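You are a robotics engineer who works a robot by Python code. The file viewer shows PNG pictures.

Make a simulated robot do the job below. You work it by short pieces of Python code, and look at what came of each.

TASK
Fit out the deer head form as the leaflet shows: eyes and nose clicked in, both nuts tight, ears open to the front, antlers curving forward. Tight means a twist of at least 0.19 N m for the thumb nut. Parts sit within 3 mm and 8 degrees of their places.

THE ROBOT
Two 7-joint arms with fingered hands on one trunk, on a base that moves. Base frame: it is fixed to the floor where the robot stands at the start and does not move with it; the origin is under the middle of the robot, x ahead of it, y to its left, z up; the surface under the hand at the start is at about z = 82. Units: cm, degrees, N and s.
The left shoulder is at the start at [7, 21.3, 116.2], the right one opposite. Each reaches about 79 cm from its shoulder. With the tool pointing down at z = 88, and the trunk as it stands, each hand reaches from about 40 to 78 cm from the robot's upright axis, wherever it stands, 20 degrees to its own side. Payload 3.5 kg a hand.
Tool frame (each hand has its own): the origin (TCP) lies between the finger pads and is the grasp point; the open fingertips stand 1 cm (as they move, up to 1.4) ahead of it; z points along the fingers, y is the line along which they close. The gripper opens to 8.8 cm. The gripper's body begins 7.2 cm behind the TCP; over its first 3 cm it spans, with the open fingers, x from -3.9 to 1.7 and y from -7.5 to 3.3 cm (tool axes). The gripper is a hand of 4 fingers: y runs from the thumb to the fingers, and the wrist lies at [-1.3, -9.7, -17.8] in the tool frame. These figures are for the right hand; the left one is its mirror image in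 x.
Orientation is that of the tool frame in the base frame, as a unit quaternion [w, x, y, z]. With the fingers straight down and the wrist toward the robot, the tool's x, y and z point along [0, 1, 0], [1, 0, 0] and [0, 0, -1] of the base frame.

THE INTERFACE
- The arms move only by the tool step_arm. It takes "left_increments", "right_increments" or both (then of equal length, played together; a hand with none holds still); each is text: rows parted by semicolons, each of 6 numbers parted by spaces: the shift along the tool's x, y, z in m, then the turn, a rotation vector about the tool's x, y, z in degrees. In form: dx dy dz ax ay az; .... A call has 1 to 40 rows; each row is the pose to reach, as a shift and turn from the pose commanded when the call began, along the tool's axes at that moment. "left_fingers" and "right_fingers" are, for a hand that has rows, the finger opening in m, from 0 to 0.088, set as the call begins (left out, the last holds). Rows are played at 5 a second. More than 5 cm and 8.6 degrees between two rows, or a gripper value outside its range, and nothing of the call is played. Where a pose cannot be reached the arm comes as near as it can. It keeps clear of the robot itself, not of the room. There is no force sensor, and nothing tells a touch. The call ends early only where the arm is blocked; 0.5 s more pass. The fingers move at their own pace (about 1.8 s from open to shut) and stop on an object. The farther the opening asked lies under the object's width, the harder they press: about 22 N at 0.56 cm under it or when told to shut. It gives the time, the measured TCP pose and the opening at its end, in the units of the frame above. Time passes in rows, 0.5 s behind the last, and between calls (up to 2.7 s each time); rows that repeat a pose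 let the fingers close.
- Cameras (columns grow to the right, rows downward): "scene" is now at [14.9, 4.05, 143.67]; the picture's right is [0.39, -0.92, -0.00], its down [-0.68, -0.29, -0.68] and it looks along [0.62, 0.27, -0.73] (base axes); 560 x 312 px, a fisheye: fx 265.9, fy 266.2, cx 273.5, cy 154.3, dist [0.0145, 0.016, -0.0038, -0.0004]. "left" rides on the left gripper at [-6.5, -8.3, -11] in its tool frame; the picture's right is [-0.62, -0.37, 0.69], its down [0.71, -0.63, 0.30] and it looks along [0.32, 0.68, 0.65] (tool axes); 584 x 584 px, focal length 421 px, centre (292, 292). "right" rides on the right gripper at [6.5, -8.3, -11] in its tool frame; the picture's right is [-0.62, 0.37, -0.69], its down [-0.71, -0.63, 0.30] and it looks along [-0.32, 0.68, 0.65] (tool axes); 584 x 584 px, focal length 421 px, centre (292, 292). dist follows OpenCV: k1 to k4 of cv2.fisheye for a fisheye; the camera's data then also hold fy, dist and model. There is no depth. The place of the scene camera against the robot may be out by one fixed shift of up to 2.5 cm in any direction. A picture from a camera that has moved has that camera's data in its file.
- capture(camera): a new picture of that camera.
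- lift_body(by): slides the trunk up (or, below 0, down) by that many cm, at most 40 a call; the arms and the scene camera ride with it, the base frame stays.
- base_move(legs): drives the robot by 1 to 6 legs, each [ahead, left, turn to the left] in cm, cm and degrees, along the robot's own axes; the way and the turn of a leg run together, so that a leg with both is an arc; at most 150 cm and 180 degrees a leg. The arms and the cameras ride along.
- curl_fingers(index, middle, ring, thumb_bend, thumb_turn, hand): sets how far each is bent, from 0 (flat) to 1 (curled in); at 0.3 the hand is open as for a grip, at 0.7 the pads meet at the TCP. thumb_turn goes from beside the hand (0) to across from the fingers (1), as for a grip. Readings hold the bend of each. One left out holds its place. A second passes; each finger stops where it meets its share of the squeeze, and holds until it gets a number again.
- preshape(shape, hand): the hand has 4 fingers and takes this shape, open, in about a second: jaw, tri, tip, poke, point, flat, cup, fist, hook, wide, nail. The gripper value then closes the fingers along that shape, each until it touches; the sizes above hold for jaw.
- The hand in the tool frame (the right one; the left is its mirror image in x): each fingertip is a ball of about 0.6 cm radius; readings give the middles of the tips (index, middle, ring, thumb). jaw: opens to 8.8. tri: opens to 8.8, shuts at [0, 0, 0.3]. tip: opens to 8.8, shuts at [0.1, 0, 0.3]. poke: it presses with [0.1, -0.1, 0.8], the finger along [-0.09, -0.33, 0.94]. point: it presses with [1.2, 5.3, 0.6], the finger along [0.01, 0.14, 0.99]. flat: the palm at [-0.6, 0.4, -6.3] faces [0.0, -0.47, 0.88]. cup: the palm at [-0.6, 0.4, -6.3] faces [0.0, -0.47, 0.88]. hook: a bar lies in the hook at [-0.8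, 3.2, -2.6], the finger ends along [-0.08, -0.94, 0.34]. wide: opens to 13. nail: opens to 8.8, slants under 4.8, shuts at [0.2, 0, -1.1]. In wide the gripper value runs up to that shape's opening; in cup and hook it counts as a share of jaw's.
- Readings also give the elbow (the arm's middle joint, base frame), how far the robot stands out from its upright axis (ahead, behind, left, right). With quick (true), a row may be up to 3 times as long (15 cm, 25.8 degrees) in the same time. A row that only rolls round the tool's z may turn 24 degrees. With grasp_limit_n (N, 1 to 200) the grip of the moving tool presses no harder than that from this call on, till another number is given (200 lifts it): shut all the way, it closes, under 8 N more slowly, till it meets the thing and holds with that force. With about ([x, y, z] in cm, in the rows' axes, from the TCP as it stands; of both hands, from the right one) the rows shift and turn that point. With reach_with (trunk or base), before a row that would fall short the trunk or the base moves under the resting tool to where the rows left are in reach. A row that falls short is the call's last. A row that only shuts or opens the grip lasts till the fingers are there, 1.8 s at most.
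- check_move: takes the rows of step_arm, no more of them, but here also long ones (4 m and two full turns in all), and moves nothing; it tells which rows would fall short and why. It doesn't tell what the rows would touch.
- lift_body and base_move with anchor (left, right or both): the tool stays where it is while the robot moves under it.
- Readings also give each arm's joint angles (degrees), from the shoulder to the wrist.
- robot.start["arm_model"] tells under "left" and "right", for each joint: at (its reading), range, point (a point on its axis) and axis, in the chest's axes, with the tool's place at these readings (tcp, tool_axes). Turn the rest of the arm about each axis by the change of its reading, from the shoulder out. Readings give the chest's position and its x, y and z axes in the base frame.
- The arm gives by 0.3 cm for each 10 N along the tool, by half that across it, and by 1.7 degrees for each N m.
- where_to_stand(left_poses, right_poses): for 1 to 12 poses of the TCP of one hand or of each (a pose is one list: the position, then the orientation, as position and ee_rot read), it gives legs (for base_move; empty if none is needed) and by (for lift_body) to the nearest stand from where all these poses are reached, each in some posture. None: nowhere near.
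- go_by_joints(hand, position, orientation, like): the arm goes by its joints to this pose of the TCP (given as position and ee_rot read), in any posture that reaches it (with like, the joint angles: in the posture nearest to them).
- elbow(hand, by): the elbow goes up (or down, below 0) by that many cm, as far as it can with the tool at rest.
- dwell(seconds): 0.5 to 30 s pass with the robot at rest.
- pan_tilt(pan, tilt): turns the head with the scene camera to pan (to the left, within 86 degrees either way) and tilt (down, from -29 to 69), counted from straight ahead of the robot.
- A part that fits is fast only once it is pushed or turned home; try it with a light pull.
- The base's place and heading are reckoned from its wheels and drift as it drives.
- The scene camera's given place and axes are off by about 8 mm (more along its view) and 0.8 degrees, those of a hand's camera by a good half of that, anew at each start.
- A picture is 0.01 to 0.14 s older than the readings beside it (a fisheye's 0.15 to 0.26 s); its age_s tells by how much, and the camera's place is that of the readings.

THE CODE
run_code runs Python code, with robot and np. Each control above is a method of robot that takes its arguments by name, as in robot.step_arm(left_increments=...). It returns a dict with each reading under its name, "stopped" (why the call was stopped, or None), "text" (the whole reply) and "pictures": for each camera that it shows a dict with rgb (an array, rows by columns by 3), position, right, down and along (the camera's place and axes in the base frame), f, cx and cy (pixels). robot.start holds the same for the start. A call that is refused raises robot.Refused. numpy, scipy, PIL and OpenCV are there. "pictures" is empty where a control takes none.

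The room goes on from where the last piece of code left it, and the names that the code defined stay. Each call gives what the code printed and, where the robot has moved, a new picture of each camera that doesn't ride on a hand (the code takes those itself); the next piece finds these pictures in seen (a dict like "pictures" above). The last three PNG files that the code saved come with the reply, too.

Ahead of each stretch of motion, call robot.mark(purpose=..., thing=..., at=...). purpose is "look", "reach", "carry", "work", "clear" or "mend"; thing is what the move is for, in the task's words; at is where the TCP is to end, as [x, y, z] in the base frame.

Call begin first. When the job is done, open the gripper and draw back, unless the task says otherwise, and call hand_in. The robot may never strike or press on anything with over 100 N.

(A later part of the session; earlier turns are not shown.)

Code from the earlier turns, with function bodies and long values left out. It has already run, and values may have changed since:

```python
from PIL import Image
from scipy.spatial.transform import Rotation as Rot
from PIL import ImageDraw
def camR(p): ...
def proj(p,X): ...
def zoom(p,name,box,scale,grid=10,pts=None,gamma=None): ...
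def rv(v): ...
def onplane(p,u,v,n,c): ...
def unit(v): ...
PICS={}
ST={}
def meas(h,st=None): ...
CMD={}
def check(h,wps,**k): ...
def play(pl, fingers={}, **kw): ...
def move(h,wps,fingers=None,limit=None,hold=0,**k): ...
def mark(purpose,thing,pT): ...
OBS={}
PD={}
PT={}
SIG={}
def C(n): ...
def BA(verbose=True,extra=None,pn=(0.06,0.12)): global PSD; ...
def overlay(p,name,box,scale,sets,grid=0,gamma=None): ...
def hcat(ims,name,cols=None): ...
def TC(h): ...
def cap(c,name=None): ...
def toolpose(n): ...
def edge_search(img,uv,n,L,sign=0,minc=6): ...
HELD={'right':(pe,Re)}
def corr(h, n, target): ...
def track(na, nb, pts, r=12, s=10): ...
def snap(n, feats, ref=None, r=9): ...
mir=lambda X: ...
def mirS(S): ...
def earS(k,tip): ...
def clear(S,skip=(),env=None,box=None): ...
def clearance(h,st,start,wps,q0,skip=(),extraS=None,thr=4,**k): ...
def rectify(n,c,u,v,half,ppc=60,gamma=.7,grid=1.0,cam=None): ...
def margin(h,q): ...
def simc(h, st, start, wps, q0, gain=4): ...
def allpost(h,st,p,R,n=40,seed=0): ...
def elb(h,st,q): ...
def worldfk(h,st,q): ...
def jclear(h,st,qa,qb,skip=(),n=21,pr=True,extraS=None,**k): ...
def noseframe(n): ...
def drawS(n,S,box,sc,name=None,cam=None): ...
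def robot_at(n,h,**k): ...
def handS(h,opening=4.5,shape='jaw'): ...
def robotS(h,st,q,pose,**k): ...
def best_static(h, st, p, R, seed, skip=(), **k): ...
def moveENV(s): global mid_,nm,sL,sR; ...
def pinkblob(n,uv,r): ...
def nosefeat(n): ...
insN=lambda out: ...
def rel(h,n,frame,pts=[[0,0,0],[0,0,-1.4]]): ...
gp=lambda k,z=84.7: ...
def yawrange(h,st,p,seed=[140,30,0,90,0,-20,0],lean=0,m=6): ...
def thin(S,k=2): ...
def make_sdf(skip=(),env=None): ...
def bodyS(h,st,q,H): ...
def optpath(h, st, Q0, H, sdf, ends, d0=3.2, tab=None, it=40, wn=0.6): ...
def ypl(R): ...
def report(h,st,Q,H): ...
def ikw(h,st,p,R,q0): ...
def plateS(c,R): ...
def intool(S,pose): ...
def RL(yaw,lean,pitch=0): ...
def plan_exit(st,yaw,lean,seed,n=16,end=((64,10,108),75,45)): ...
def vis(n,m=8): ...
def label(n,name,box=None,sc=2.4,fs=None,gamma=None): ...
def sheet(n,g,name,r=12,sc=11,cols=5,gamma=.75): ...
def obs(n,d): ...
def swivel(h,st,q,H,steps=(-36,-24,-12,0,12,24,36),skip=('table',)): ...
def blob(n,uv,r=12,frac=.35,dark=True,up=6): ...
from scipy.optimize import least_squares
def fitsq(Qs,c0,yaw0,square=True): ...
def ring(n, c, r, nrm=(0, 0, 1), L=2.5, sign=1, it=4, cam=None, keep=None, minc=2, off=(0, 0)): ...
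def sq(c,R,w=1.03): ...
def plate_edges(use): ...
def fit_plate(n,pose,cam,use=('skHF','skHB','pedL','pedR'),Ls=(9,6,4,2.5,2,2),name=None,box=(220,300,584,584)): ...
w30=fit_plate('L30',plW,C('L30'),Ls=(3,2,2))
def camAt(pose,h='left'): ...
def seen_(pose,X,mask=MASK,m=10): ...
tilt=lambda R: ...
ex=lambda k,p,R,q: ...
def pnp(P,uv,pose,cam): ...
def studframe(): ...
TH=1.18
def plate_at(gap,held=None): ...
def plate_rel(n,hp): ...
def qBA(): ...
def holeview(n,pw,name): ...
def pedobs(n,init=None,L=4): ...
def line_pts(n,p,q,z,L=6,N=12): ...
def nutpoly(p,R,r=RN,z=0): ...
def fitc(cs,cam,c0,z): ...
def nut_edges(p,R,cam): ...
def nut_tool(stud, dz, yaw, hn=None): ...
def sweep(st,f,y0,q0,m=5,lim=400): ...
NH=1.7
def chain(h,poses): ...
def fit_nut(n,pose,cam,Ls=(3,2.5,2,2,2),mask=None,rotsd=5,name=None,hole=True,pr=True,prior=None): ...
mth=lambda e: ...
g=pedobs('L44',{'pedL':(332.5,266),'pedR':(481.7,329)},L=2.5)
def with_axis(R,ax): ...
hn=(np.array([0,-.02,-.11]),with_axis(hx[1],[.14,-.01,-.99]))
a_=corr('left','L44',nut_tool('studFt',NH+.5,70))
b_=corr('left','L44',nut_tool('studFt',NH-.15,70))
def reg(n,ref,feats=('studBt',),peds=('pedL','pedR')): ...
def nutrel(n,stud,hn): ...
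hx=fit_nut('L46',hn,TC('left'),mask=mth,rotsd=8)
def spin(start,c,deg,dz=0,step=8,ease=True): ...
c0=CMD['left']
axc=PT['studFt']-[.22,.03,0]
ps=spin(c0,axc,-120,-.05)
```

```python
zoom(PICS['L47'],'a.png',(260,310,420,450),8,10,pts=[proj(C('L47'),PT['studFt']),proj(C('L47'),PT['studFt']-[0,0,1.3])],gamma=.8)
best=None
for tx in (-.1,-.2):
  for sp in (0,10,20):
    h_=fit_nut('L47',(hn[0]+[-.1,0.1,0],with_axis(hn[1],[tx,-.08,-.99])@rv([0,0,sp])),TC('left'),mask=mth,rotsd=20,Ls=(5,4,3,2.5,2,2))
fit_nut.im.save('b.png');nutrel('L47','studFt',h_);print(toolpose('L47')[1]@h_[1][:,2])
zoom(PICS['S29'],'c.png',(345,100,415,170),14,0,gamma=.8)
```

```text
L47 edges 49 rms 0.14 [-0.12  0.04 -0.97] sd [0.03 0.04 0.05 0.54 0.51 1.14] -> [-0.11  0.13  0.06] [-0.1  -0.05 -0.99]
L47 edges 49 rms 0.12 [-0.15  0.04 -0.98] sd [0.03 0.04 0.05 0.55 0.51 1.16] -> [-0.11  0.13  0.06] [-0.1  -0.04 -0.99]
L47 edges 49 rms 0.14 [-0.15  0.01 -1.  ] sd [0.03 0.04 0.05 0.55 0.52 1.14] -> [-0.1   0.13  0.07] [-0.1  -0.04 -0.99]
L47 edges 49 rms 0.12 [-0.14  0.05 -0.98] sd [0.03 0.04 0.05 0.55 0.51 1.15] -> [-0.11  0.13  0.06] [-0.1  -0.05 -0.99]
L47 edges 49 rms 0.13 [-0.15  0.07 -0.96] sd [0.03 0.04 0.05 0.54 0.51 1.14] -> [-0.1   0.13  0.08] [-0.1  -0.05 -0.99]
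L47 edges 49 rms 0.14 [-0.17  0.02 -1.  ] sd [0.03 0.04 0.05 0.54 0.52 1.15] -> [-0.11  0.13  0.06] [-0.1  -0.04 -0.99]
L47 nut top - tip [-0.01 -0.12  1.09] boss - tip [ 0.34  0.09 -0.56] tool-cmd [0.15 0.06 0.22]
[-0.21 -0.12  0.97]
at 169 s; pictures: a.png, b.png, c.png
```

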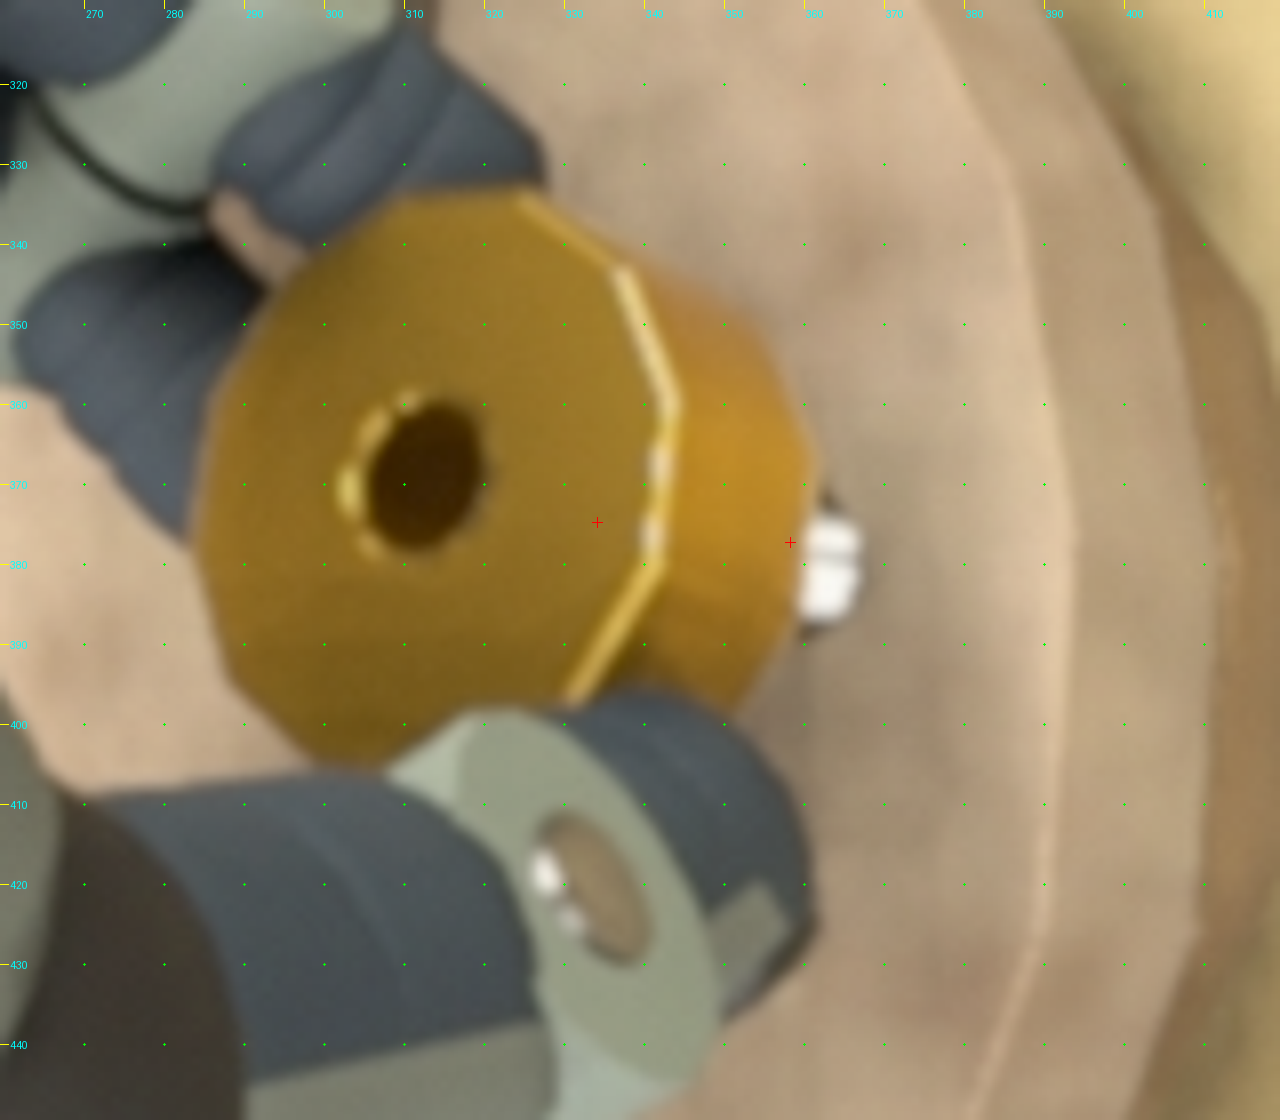

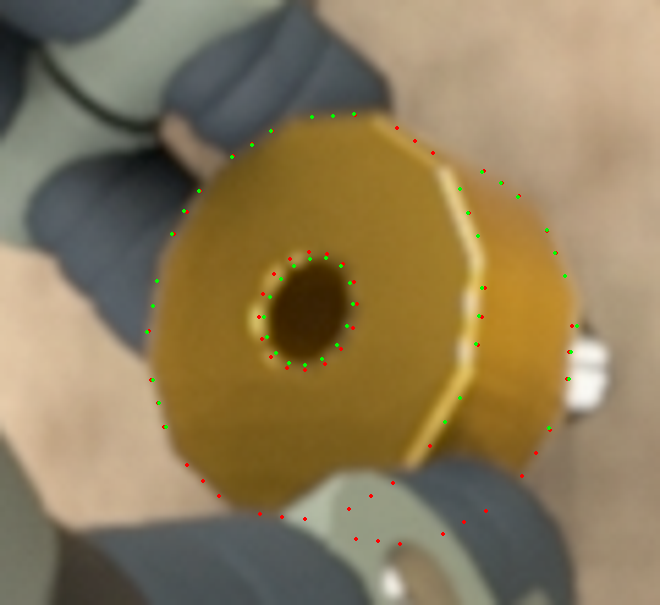

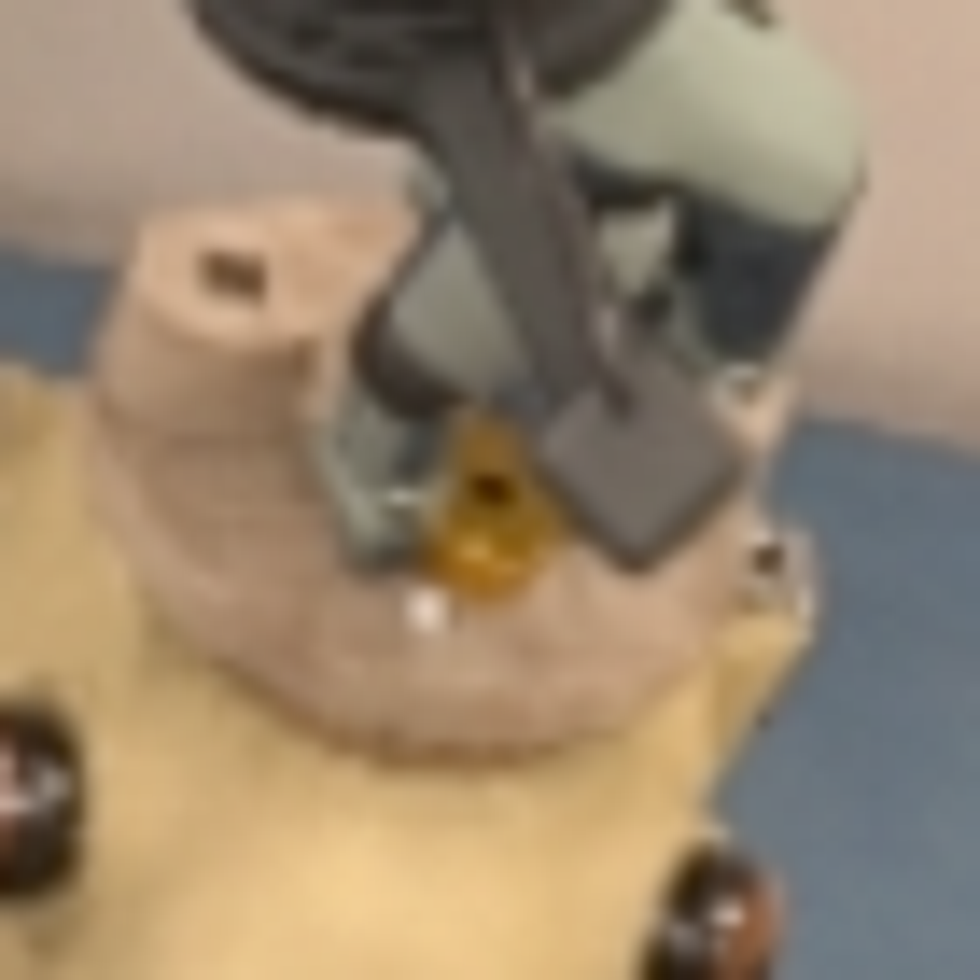

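```python
zP=(PT['pedL'][2]+PT['pedR'][2])/2-2.2;cP=np.r_[(PT['pedL'][:2]+PT['pedR'][:2])/2,zP];RP=rv([0,0,np.degrees(np.arctan2(-(PT['pedL']-PT['pedR'])[0],(PT['pedL']-PT['pedR'])[1]))]);print(cP,Rot.from_matrix(RP).as_rotvec(degrees=True))
ims=[rectify(n,cP,-RP[:,1],RP[:,0],6.2,56,grid=1,gamma=1) for n in ('L44','L38','L47')]+[rectify('L29',w30[0],-w30[1][:,1],w30[1][:,0],6.2,56,grid=1,gamma=1)]
hcat(ims,'a.png',2)
def outline(n,c,R,sel,a=5.55,b=5.15,z=0,L=4,N=180):
    t=np.radians(np.arange(N)*360/N);P=np.c_[a*np.cos(t),b*np.sin(t),np.full(N,z)]@R.T+c;cam=C(n);uv=proj(cam,P);d=np.roll(uv,-1,0)-np.roll(uv,1,0);nn=np.c_[d[:,1],-d[:,0]];nn/=np.linalg.norm(nn,axis=1)[:,None]
    e,ok=edge_search(PICS[n]['rgb'].astype(float),uv,nn,L,0,4);ok&=sel(np.degrees(t))
    X=(np.array([onplane(cam,*p,R[:,2],R[:,2]@P[0]) for p in e[ok]])-c)@R;return np.degrees(np.arctan2(X[:,1]/b,X[:,0]/a))%360,np.hypot(X[:,0]/a,X[:,1]/b)
t,R=toolpose('L33');t_,r_=outline('L30',w30[0],w30[1],lambda d:(d<50)|(d>310));print(np.c_[t_,r_].round(3).tolist())
t_,r_=outline('L44',cP,RP,lambda d:(d>120)&(d<215));print(np.c_[t_,r_].round(3).tolist())
```

```text
[ 74.45 -29.78 103.95] [0.  0.  1.1]
[[0.056, 1.007], [2.053, 1.007], [4.017, 1.002], [6.016, 1.002], [8.014, 1.002], [10.013, 1.002], [12.024, 1.005], [14.033, 1.007], [16.04, 1.01], [18.053, 1.015], [20.054, 1.017], [22.033, 1.013], [24.022, 1.01], [26.018, 1.01], [28.013, 1.01], [30.011, 1.013], [32.007, 1.015], [34.001, 1.018], [35.991, 1.023], [37.982, 1.023], [39.977, 1.021], [41.969, 1.021], [43.962, 1.021], [45.955, 1.021], [47.941, 1.023], [324.291, 1.017], [326.203, 1.012], [328.116, 1.007], [330.086, 1.005], [332.057, 1.004], [334.028, 1.002], [336.055, 1.004], [338.081, 1.006], [340.106, 1.008], [342.155, 1.012], [344.076, 1.006], [346.025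, 1.002], [348.0, 1.0], [349.977, 0.998], [351.978, 0.998], [354.0, 1.0], [356.0, 1.0], [358.039, 1.005]]
[[121.612, 1.036], [123.593, 1.035], [125.65, 1.029], [128.511, 0.963], [129.665, 1.025], [131.825, 1.012], [134.0, 1.0], [135.726, 1.018], [137.906, 1.006], [139.857, 1.009], [141.712, 1.017], [143.566, 1.025], [145.467, 1.03], [147.37, 1.035], [149.274, 1.04], [153.418, 1.031], [155.516, 1.025], [157.662, 1.017], [160.645, 0.969], [162.096, 0.995], [164.141, 0.993], [166.231, 0.989], [168.18, 0.991], [170.043, 0.998], [171.958, 1.002], [173.64, 1.019], [176.039, 0.998], [177.963, 1.002], [180.036, 0.998], [182.0, 1.0], [184.065, 0.996], [186.061, 0.996], [188.057, 0.996], [190.053, 0.996], [192.099, 0.993], [193.977, 1.002], [195.917, 1.007], [197.906, 1.009], [199.932, 1.007], [201.97, 1.003], [203.973, 1.003], [205.988, 1.002], [207.969, 1.005], [209.974, 1.005], [211.971, 1.006], [213.959, 1.011]]
at 169 s; pictures: a.png
```

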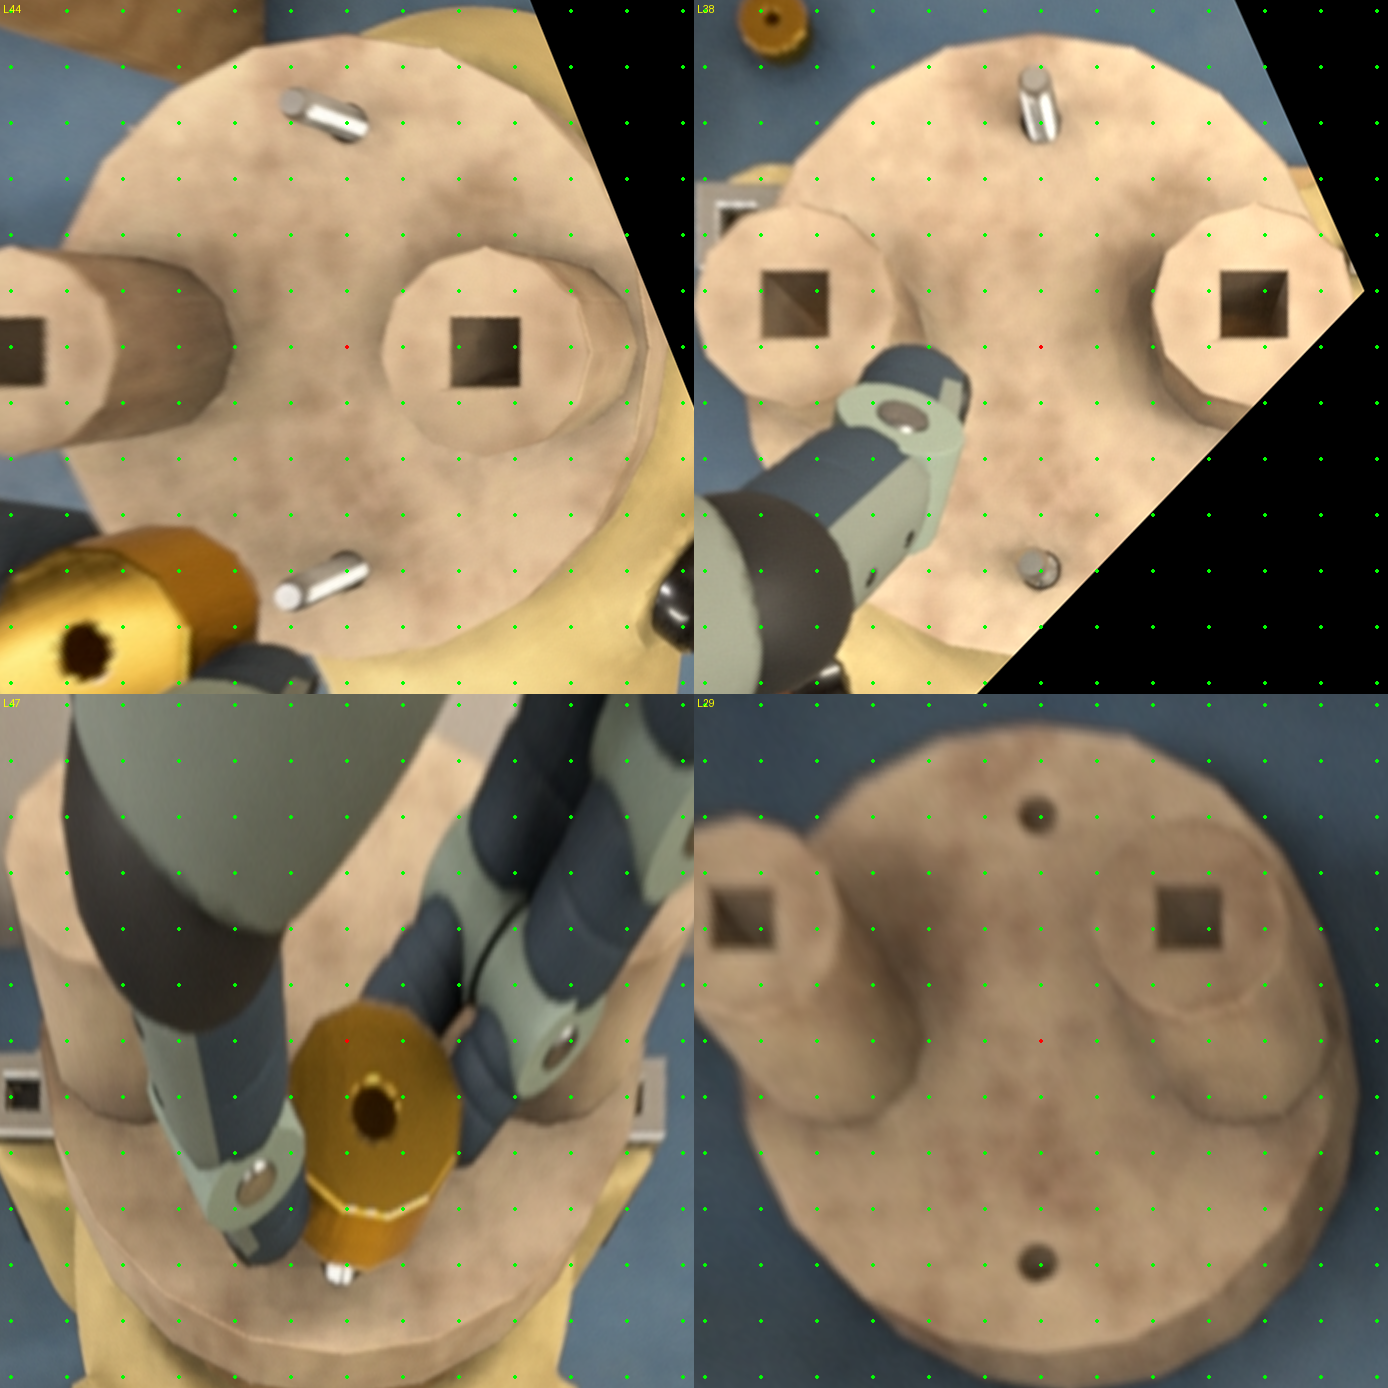

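```python
mk=Image.new('L',(584,584),0);ImageDraw.Draw(mk).polygon([(0,262),(120,215),(165,220),(240,233),(290,260),(318,295),(335,325),(366,342),(370,420),(392,455),(385,485),(325,515),(250,520),(105,460),(92,530),(42,584),(0,584)],fill=255);HM=np.array(mk)>0
PA,PB,PRD=5.6,5.33,1.57
def plate_model(cp):
    # edge samples (point, tangent, group) in the plate's frame, seen from cp
    P=[];T=[];K=[]
    def seg(a,b,k,ss=(.2,.4,.6,.8)):
        for s in ss: P.append(a+(b-a)*s);T.append(unit(b-a));K.append(k)
    t=np.radians(np.arange(21)*18);V=np.c_[PA*np.cos(t),PB*np.sin(t),0*t]
    for i in range(20):
        nr=np.cross(V[i+1]-V[i],[0,0,1]);f=nr@(cp-V[i])>0;seg(V[i],V[i+1],1 if f else 0)
        if f: seg(V[i]-[0,0,TH],V[i+1]-[0,0,TH],2)
    t=np.radians(np.arange(13)*30)
    for sb in (1,-1):
        c=np.array([0,3.6*sb,2.2]);V=c+np.c_[PRD*np.cos(t),PRD*np.sin(t),0*t]
        for i in range(12):
            if np.cross(V[i+1]-V[i],[0,0,1])@(cp-V[i])<0: seg(V[i],V[i+1],3,(.3,.7))
        V=c+np.array([[1,1,0],[-1,1,0],[-1,-1,0],[1,-1,0],[1,1,0]])*.523
        for i in range(4): seg(V[i],V[i+1],4,(.2,.35,.5,.65,.8))
    P,T,K=np.array(P),np.array(T),np.array(K);vis_=np.ones(len(P),bool)
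    for sb in (1,-1):
        for z in (.3,.8,1.3,1.8,2.2):
            s=(z-P[:,2])/(cp[2]-P[:,2]);X=P+s[:,None]*(cp-P);vis_&=~((s>1e-3)&(np.hypot(X[:,0],X[:,1]-3.6*sb)<1.75))
    return P[vis_],T[vis_],K[vis_]
def loc(n,name=None,Ls=(6,4,3,2,2),mask=None,pr=True,store=True,extra_mask=None):
    a=PICS[n]['rgb'].astype(float);PD.pop(n,None) if n not in {k for f in OBS for k in OBS[f]} else None
    c0=C(n);R0=camR(c0);p0=c0['position'];t0=toolpose(n)[0];mask=HM if mask is None else mask
    def cam(x): Rx=rv(x[3:6]);R=Rx@R0;return dict(c0,position=t0+Rx@(p0-t0)+x[:3],right=R[:,0],down=R[:,1],along=R[:,2])
    P,T,K=plate_model(RP.T@(p0-cP));P=P@RP.T+cP;T=T@RP.T;x=np.zeros(11)
    for L in Ls:
        c=cam(x);uv=proj(c,P);t=proj(c,P+.01*T)-uv;nn=np.c_[t[:,1],-t[:,0]];nn/=np.linalg.norm(nn,axis=1)[:,None]
        e,ok=edge_search(a,uv,nn,L,0,3);ok&=(uv.min(1)>4)&(uv.max(1)<579);iv=np.clip(uv.astype(int),0,583);ok&=~mask[iv[:,1],iv[:,0]]
        if extra_mask: ok&=~extra_mask(uv)
        wt=np.array([.5,1.,1.,.6,.35])[K]
        s=least_squares(lambda x:np.r_[((((proj(cam(x),P)-e)*nn).sum(1)+x[6:][K])/wt)[ok],x[:3]/.15,x[3:6]/.12,x[6:]/[.15,.4,.4,.15,.2]],x,loss='cauchy',f_scale=2 if L<5 else 5);x=s.x
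    sd=np.sqrt(np.diag(np.linalg.pinv(s.jac.T@s.jac)));c=cam(x)
    if pr: print(n,'n',np.bincount(K[ok],minlength=5),'med',round(float(np.median(np.abs(s.fun[:ok.sum()]))),2),'shift',x[:3].round(2),'rot',x[3:6].round(2),'sd',sd[:3].round(2),'bias',x[6:].round(1))
    if name: overlay(PICS[n],name,(200,100,584,584),2.6,[proj(c,P[ok]),e[ok]],gamma=.9)
    q=TC('left');R=camR(c)@camR(q).T;LOC[n]=(c['position']-R@q['position'],R);return LOC[n]
LOC={}
for n in ('L38','L44','L45','L46'): loc(n,'a.png')
loc('L47','b.png')
```

```text
L38 n [33  0  0 17 20] med 0.41 shift [-0.01 -0.   -0.02] rot [-0.05  0.04  0.07] sd [0.02 0.01 0.02] bias [-0.   0.   0.  -0.  -0.1]
L44 n [34 18 14 23 40] med 0.33 shift [ 0.   -0.01  0.01] rot [-0.13  0.    0.03] sd [0.   0.01 0.01] bias [-0.1 -0.7 -0.2 -0.4 -0. ]
L45 n [29 23 21 20 40] med 0.32 shift [ 0.   -0.01  0.01] rot [-0.14  0.07 -0.03] sd [0.   0.01 0.01] bias [-0.1 -0.7 -0.7 -0.2 -0. ]
L46 n [28 24 24 22 40] med 0.38 shift [-0.   -0.01  0.01] rot [-0.12  0.06 -0.04] sd [0.   0.01 0.01] bias [-0.  -0.7 -0.7 -0.2 -0. ]
L47 n [ 8 15 25  0  0] med 0.37 shift [ 0.15 -0.11 -0.26] rot [-0.06 -0.01 -0.  ] sd [0.03 0.01 0.03] bias [ 0.  -0.7  0.2  0.   0. ]
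at 169 s; pictures: a.png, b.png
```

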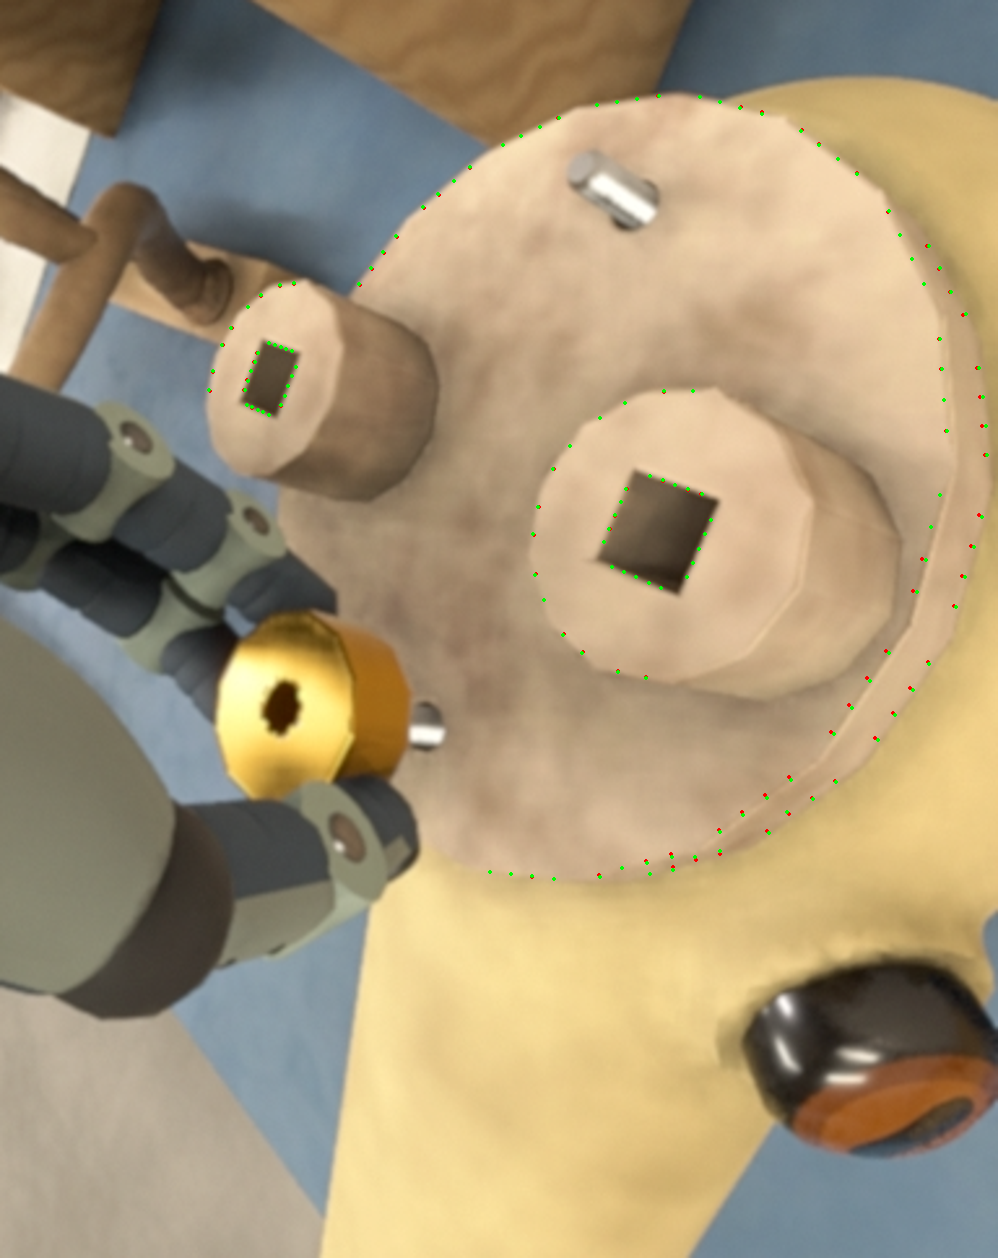

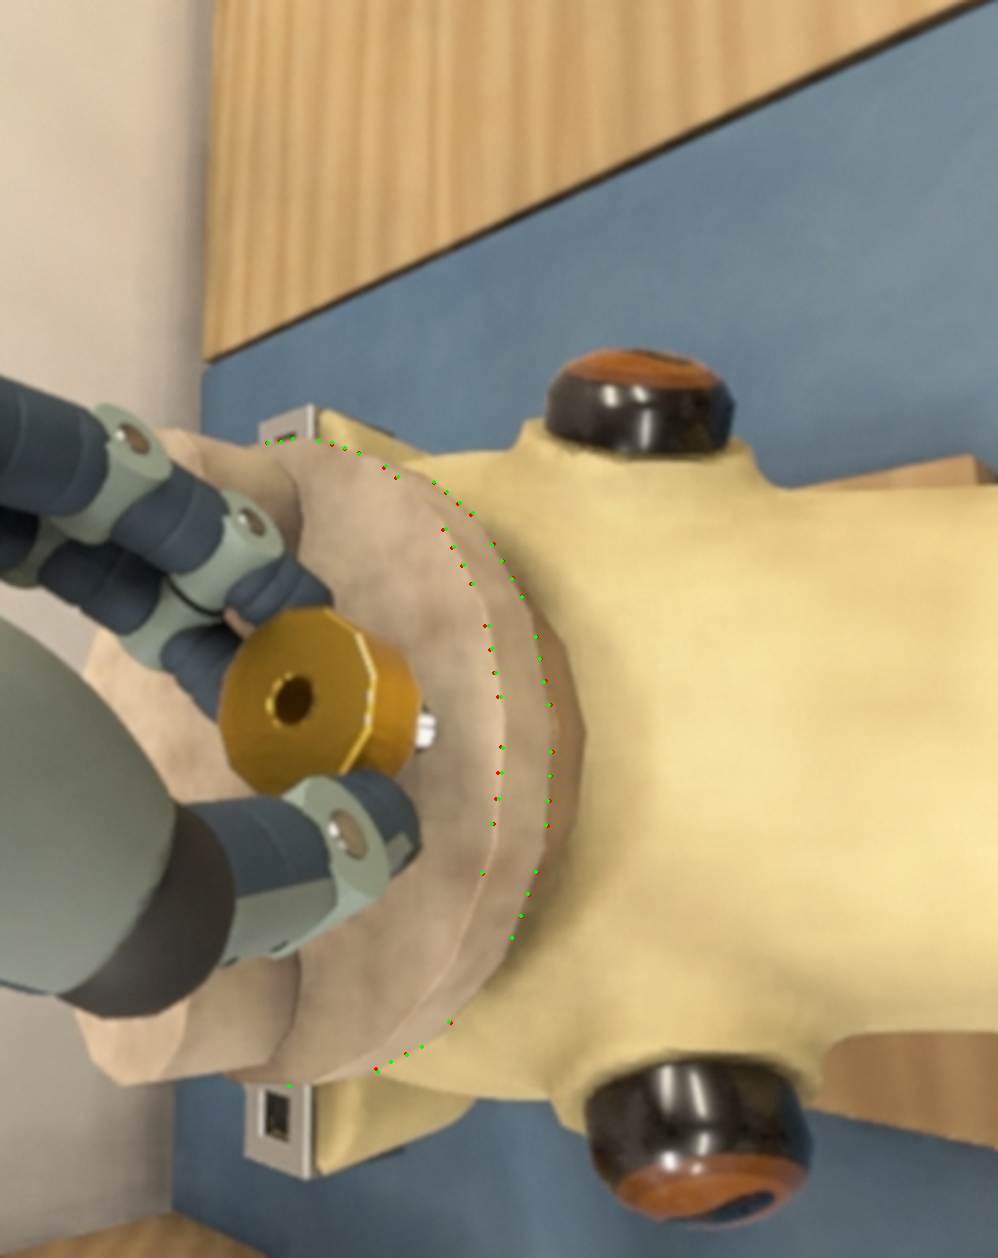

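```python
for PB,TH in ((5.40,1.18),(5.42,1.2),(5.44,1.2)):
    print(PB,TH)
    for n in ('L44','L46','L47'): loc(n)
PB,TH=5.42,1.2
for n in ('L44','L45','L46','L47'): loc(n,pr=False)
pri=lambda p,R:[(p[1]-.41*R[1,2]+0.0)/.04]
tip=PT['studFt'];HN={}
for n,h0 in (('L43',hn),('L44',hn),('L45',hn),('L46',hn),('L47',h_)):
    HN[n]=fit_nut(n,h0,TC('left'),mask=mth,rotsd=20,prior=pri)
    if n in LOC:
        t,R=LOC[n];p,ax=t+R@HN[n][0],R@HN[n][1][:,2];print('   top-tip',(p-tip).round(2),'boss-tip',(p-ax*NH-tip).round(2),'axis',ax.round(2),'tool',t.round(2),'reading',meas('left',PICS[n]['st'])[0].round(2))
print(CMD['left'][0])
```

```text
5.4 1.18
L44 n [34 18 14 23 40] med 0.4 shift [ 0.   -0.02  0.03] rot [-0.07 -0.01  0.02] sd [0.   0.01 0.01] bias [ 0.  -0.2  0.  -0.5 -0. ]
L46 n [28 24 22 22 40] med 0.36 shift [-0.   -0.03  0.03] rot [-0.15  0.02 -0.01] sd [0.   0.01 0.01] bias [ 0.   0.1  0.  -0.3 -0.1]
L47 n [ 9 15 25  0  0] med 0.34 shift [-0.   -0.09 -0.07] rot [-0.04  0.   -0.01] sd [0.02 0.01 0.03] bias [ 0.  -0.6  0.1  0.   0. ]
5.42 1.2
L44 n [33 18 13 23 40] med 0.37 shift [ 0.   -0.02  0.03] rot [-0.1  -0.04  0.03] sd [0.   0.01 0.01] bias [ 0.1  0.1 -0.1 -0.5 -0.1]
L46 n [28 24 21 22 40] med 0.42 shift [-0.   -0.03  0.03] rot [-0.14  0.02  0.  ] sd [0.   0.01 0.01] bias [ 0.   0.1  0.2 -0.3 -0.1]
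L47 n [ 9 15 25  0  0] med 0.29 shift [-0.05 -0.09 -0.02] rot [-0.04  0.   -0.  ] sd [0.02 0.01 0.03] bias [ 0.  -0.7  0.1  0.   0. ]
5.44 1.2
L44 n [33 18 13 23 40] med 0.26 shift [ 0.   -0.03  0.03] rot [-0.1  -0.04  0.04] sd [0.   0.01 0.01] bias [ 0.1  0.3 -0.  -0.5 -0.1]
L46 n [28 24 20 22 40] med 0.4 shift [-0.   -0.03  0.03] rot [-0.12  0.    0.01] sd [0.   0.01 0.01] bias [ 0.1  0.2  0.3 -0.3 -0. ]
L47 n [10 15 25  0  0] med 0.27 shift [-0.09 -0.08  0.04] rot [-0.04  0.01 -0.  ] sd [0.02 0.01 0.03] bias [ 0.  -0.7  0.1  0.   0. ]
L43 edges 51 rms 0.11 [ 0.15 -0.4  -0.98] sd [0.02 0.03 0.04 0.41 0.41 1.11] -> [ 0.03  0.04 -0.1 ] [ 0.1   0.   -0.99]
L44 edges 49 rms 0.16 [-0.26  0.2  -0.58] sd [0.02 0.03 0.04 0.44 0.45 1.16] -> [ 0.05  0.01 -0.03] [ 0.17 -0.02 -0.98]
   top-tip [0.34 0.14 3.16] boss-tip [0.43 0.12 1.46] axis [-0.05  0.01  1.  ] tool [ 70.85 -29.72 108.44] reading [ 70.73 -29.77 108.41]
L45 edges 50 rms 0.22 [-0.34  0.11 -0.58] sd [0.02 0.03 0.04 0.5  0.48 1.23] -> [ 0.07  0.02 -0.04] [ 0.17 -0.02 -0.98]
   top-tip [-0.21 -0.01  1.6 ] boss-tip [-0.14 -0.02 -0.1 ] axis [-0.04  0.    1.  ] tool [ 70.32 -29.9  106.87] reading [ 70.24 -29.83 106.8 ]
L46 edges 51 rms 0.2 [-0.27 -0.11 -0.54] sd [0.02 0.03 0.04 0.45 0.46 1.16] -> [ 0.02  0.02 -0.13] [ 0.12 -0.03 -0.99]
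   top-tip [-0.01  0.02  1.48] boss-tip [-0.02  0.06 -0.22] axis [ 0.01 -0.02  1.  ] tool [ 70.45 -29.84 106.67] reading [ 70.42 -29.91 106.65]
L47 edges 49 rms 0.12 [-0.1 -0.2 -1. ] sd [0.03 0.04 0.05 0.51 0.49 1.16] -> [-0.15  0.06 -0.03] [-0.09 -0.04 -0.99]
   top-tip [-0.15 -0.19  1.15] boss-tip [ 0.18  0.01 -0.5 ] axis [-0.2  -0.12  0.97] tool [ 70.39 -29.89 106.47] reading [ 70.46 -29.86 106.43]
[ 70.29 -29.86 106.27]
at 169 s; pictures: none, as the robot has not moved
```

```python
h47=(HN['L47'][0]-.08*unit(HN['L47'][0]-TC('left')['position']),HN['L47'][1]);HELD['left']=h47
t,R=LOC['L47'];ax=R@h47[1][:,2];Rfix=Rot.from_rotvec(unit(np.cross(ax,[0,0,1]))*np.arccos(ax[2])).as_matrix()
ztop=(t+R@h47[0])[2]+.03;Rt=Rfix@R;pt=np.r_[tip[:2],ztop]-Rt@h47[0];print(ypl(Rt),pt-t)
tg=(CMD['left'][0]+pt-t,Rfix@CMD['left'][1])
mark('mend','thumb nut',tg[0])
r=check('left',[tg]);assert 'every row' in r['text']
move('left',[tg],n=4,limit=22,fingers=0)
def look_nut(n,stud,h0,name='a.png',scene=None):
    cap('left',n);loc(n);HN[n]=fit_nut(n,h0,TC('left'),mask=mth,rotsd=20,prior=pri,Ls=(5,4,3,2.5,2,2));tip=PT[stud]
    t,R=LOC[n];p,ax=t+R@HN[n][0],R@HN[n][1][:,2];print('   top-tip',(p-tip).round(2),'boss-tip',(p-ax*NH-tip).round(2),'axis',ax.round(2),'tool-cmd',(t-CMD['left'][0]).round(2),'tips',ST['left_fingertips'])
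    c=camAt(LOC[n]);im=overlay(PICS[n],None,(250,300,410,460),4.5,[proj(c,np.array([tip+[0,0,z] for z in np.arange(-1.4,1.7,.2)]))],gamma=.8)
    ims=[im,fit_nut.im]
    if scene: cap('scene',scene);u,v=proj(C(scene),tip);ims.append(zoom(PICS[scene],None,(u-25,v-25,u+25,v+25),14,0,pts=proj(C(scene),np.array([tip,tip+[0,0,1.3]])),gamma=.8))
    hcat(ims,name,2);return HN[n]
h48=look_nut('L48','studFt',h47,scene='S30')
```

```text
[-50.57  -2.23   5.11] [ 0.19  0.18 -0.01]
4 rows: every row is in reach
left fingertips at the last pose, as now bent (base frame): [[77.5, -3.1, 106.0], [78.0, -1.8, 106.1], [77.7, 0.6, 111.7], [75.0, -0.9, 106.3]]
left at [ 70.78 -29.46 106.35] err [0.29 0.23 0.09] rot err [0.12 0.23 0.11] open 1.63 q [162.7, 21.8, -6.1, 112.1, -0.9, -18.0, -26.4]
L48 n [ 9 16 18  2  0] med 0.3 shift [-0.11 -0.13 -0.08] rot [0.02 0.05 0.  ] sd [0.02 0.01 0.03] bias [ 0.1 -0.6  0.1 -0.   0. ]
L48 edges 52 rms 0.15 [ 0.08 -0.14 -0.95] sd [0.02 0.03 0.04 0.47 0.47 1.08] -> [-0.15  0.19  0.01] [-0.08 -0.03 -1.  ]
   top-tip [ 0.21 -0.06  0.99] boss-tip [ 0.18 -0.06 -0.71] axis [ 0.02 -0.    1.  ] tool-cmd [0.19 0.03 0.06] tips [[-0.71, 1.45, 0.41], [0.76, 1.1, 0.41], [2.11, -0.33, -5.5], [-0.03, -1.55, 0.26]]
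at 170 s; pictures: scene, a.png
```

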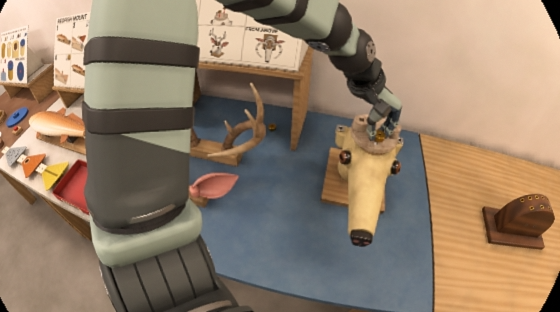

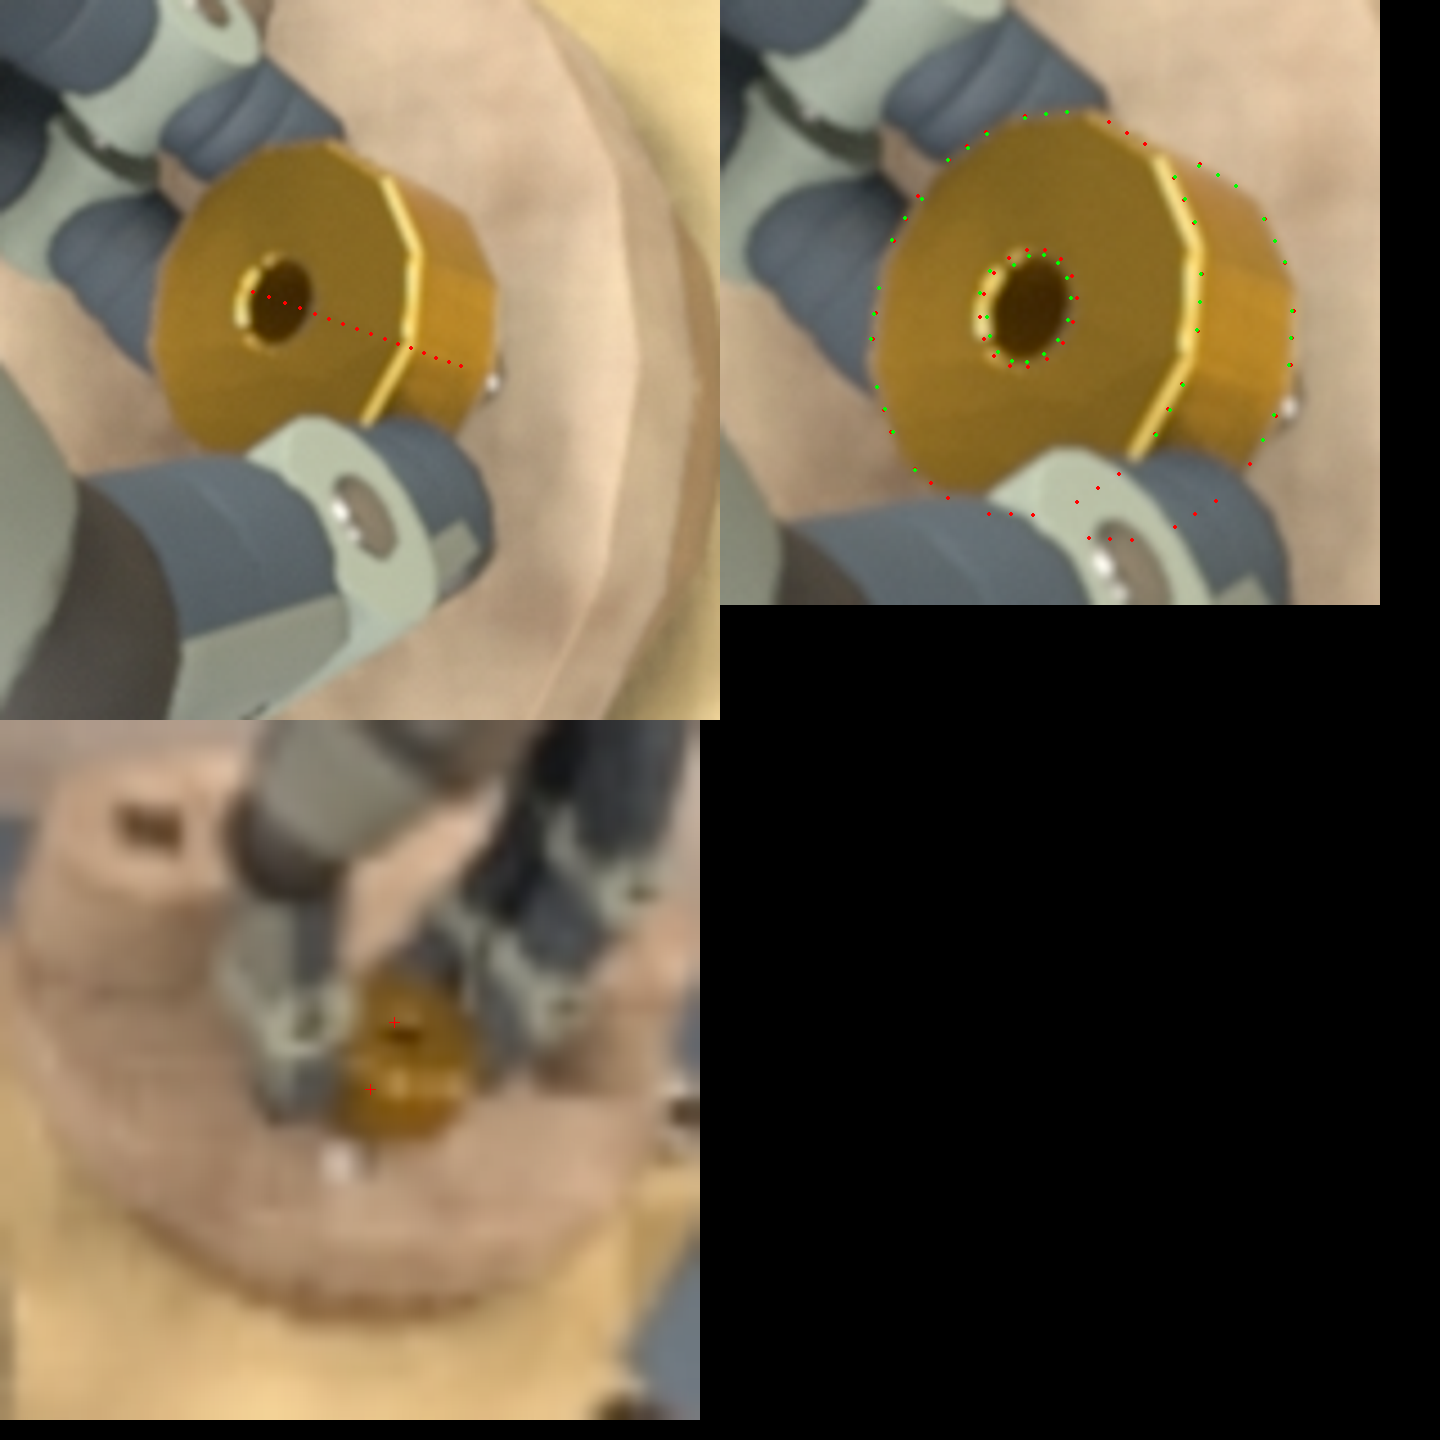

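```python
c0=CMD['left'];tg=(c0[0]+[-.03,.04,-.35],c0[1])
mark('carry','thumb nut',tg[0])
move('left',[tg],n=3)
h49=look_nut('L49','studFt',h48,scene='S31');print(track('L48','L49',[(312,367)],r=12,s=5).round(2),LOC['L49'][0]-LOC['L48'][0])
```

```text
left at [ 70.63 -29.65 106.23] err [ 0.17 -0.    0.32] rot err [ 0.06 -0.02  0.47] open 1.54 q [162.7, 21.8, -6.2, 112.5, -0.9, -17.4, -26.4]
L49 n [ 7 16 17  2  0] med 0.3 shift [ 0.01 -0.08 -0.13] rot [ 0.03  0.05 -0.  ] sd [0.02 0.01 0.03] bias [ 0.  -0.5  0.2 -0.   0. ]
L49 edges 53 rms 0.17 [ 0.18 -0.25 -0.94] sd [0.02 0.03 0.04 0.51 0.5  1.16] -> [-0.22  0.18 -0.05] [-0.12 -0.03 -0.99]
   top-tip [ 0.12 -0.1   0.88] boss-tip [ 0.13 -0.04 -0.82] axis [-0.01 -0.03  1.  ] tool-cmd [ 0.17 -0.01  0.23] tips [[-0.99, 1.47, 0.36], [0.76, 1.1, 0.41], [2.11, -0.33, -5.5], [0.03, -1.62, 0.24]]
[[ 0.07 -1.92  0.96]] [-0.05  0.   -0.18]
at 171 s; pictures: scene, a.png
```

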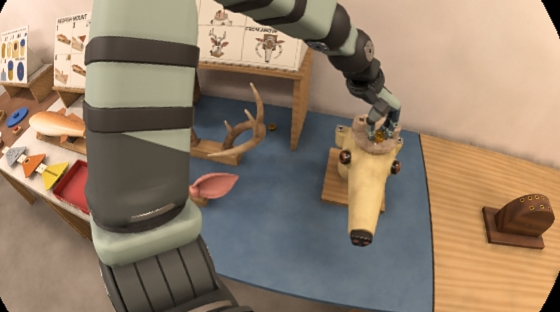

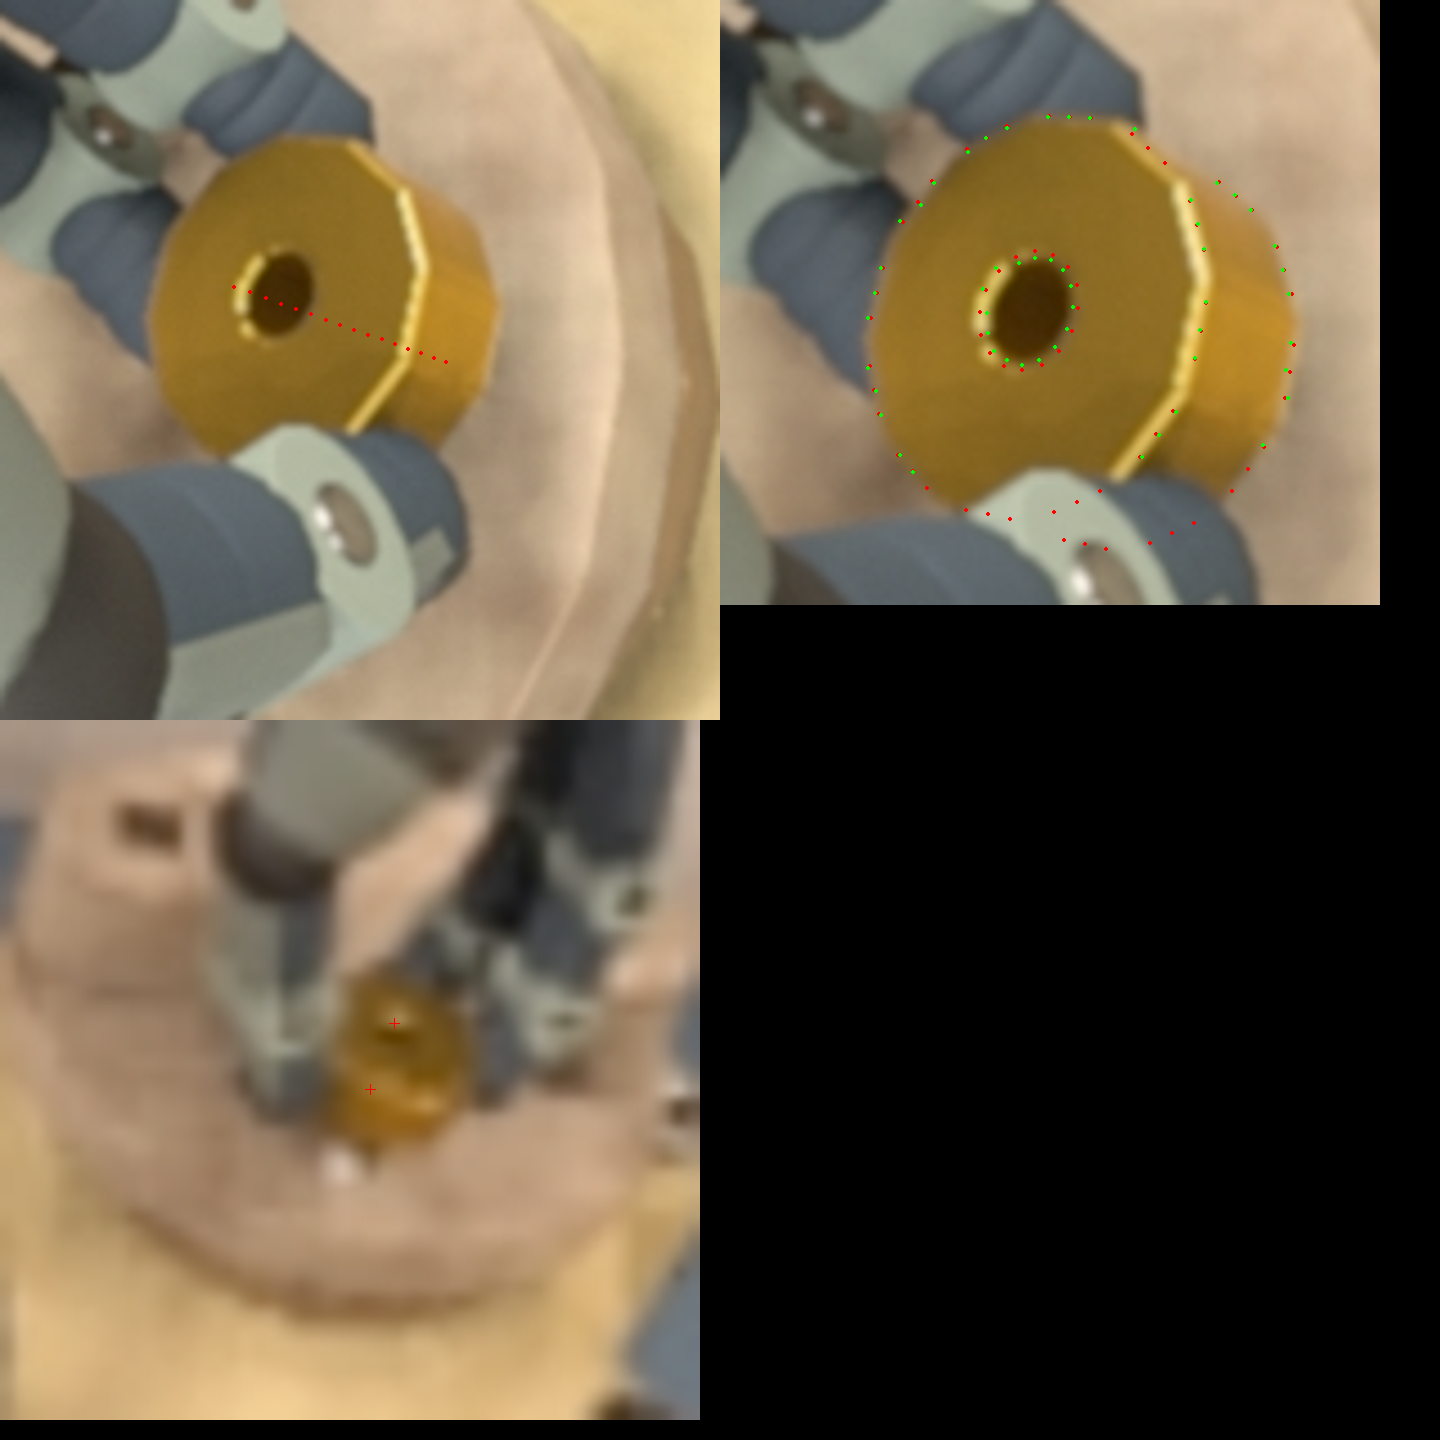

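```python
c0=CMD['left'];off=np.array([.17,.0,0]);axc=PT['studFt']-off
print('cmd nut centre off axis',(c0[0]+c0[1]@(h49[0]-.1*unit(h49[0]-TC('left')['position']))-axc).round(2))
ps=spin(c0,axc,-112,-.15);r=chain('left',ps);assert 'every row' in r['text']
mark('work','thumb nut',ps[-1][0])
play({'left':ps},{'left':0},grasp_limit_n=13)
h50=look_nut('L50','studFt',h49,scene='S32');zoom(PICS['L50'],'b.png',(0,0,584,584),1.8,0)
```

```text
cmd nut centre off axis [ 0.05 -0.07  0.73]
15 every row is in reach
left at [ 70.74 -30.2  105.83] err [ 0.32 -0.13  0.07] rot err [-0.37 -0.12 -0.11] open 1.77 q [126.9, 26.9, 12.0, 60.4, -40.3, -94.8, -89.0]
L50 n [10 12 11 22 33] med 0.39 shift [-0.21 -0.07 -0.02] rot [-0.02 -0.03  0.16] sd [0.   0.01 0.01] bias [ 0.   0.3  0.3 -0.2 -0.2]
L50 edges 48 rms 0.15 [ 0.   -0.33 -0.58] sd [0.03 0.05 0.06 0.68 0.59 1.28] -> [-0.12  0.16  0.15] [-0.14 -0.02 -0.99]
   top-tip [-0.22 -0.23  0.42] boss-tip [-0.16 -0.31 -1.28] axis [-0.04  0.05  1.  ] tool-cmd [ 0.02 -0.09  0.12] tips [[-0.69, 1.55, 0.28], [0.71, 1.17, 0.33], [2.11, -0.33, -5.5], [-0.06, -1.74, 0.15]]
at 175 s; pictures: scene, a.png, b.png
```

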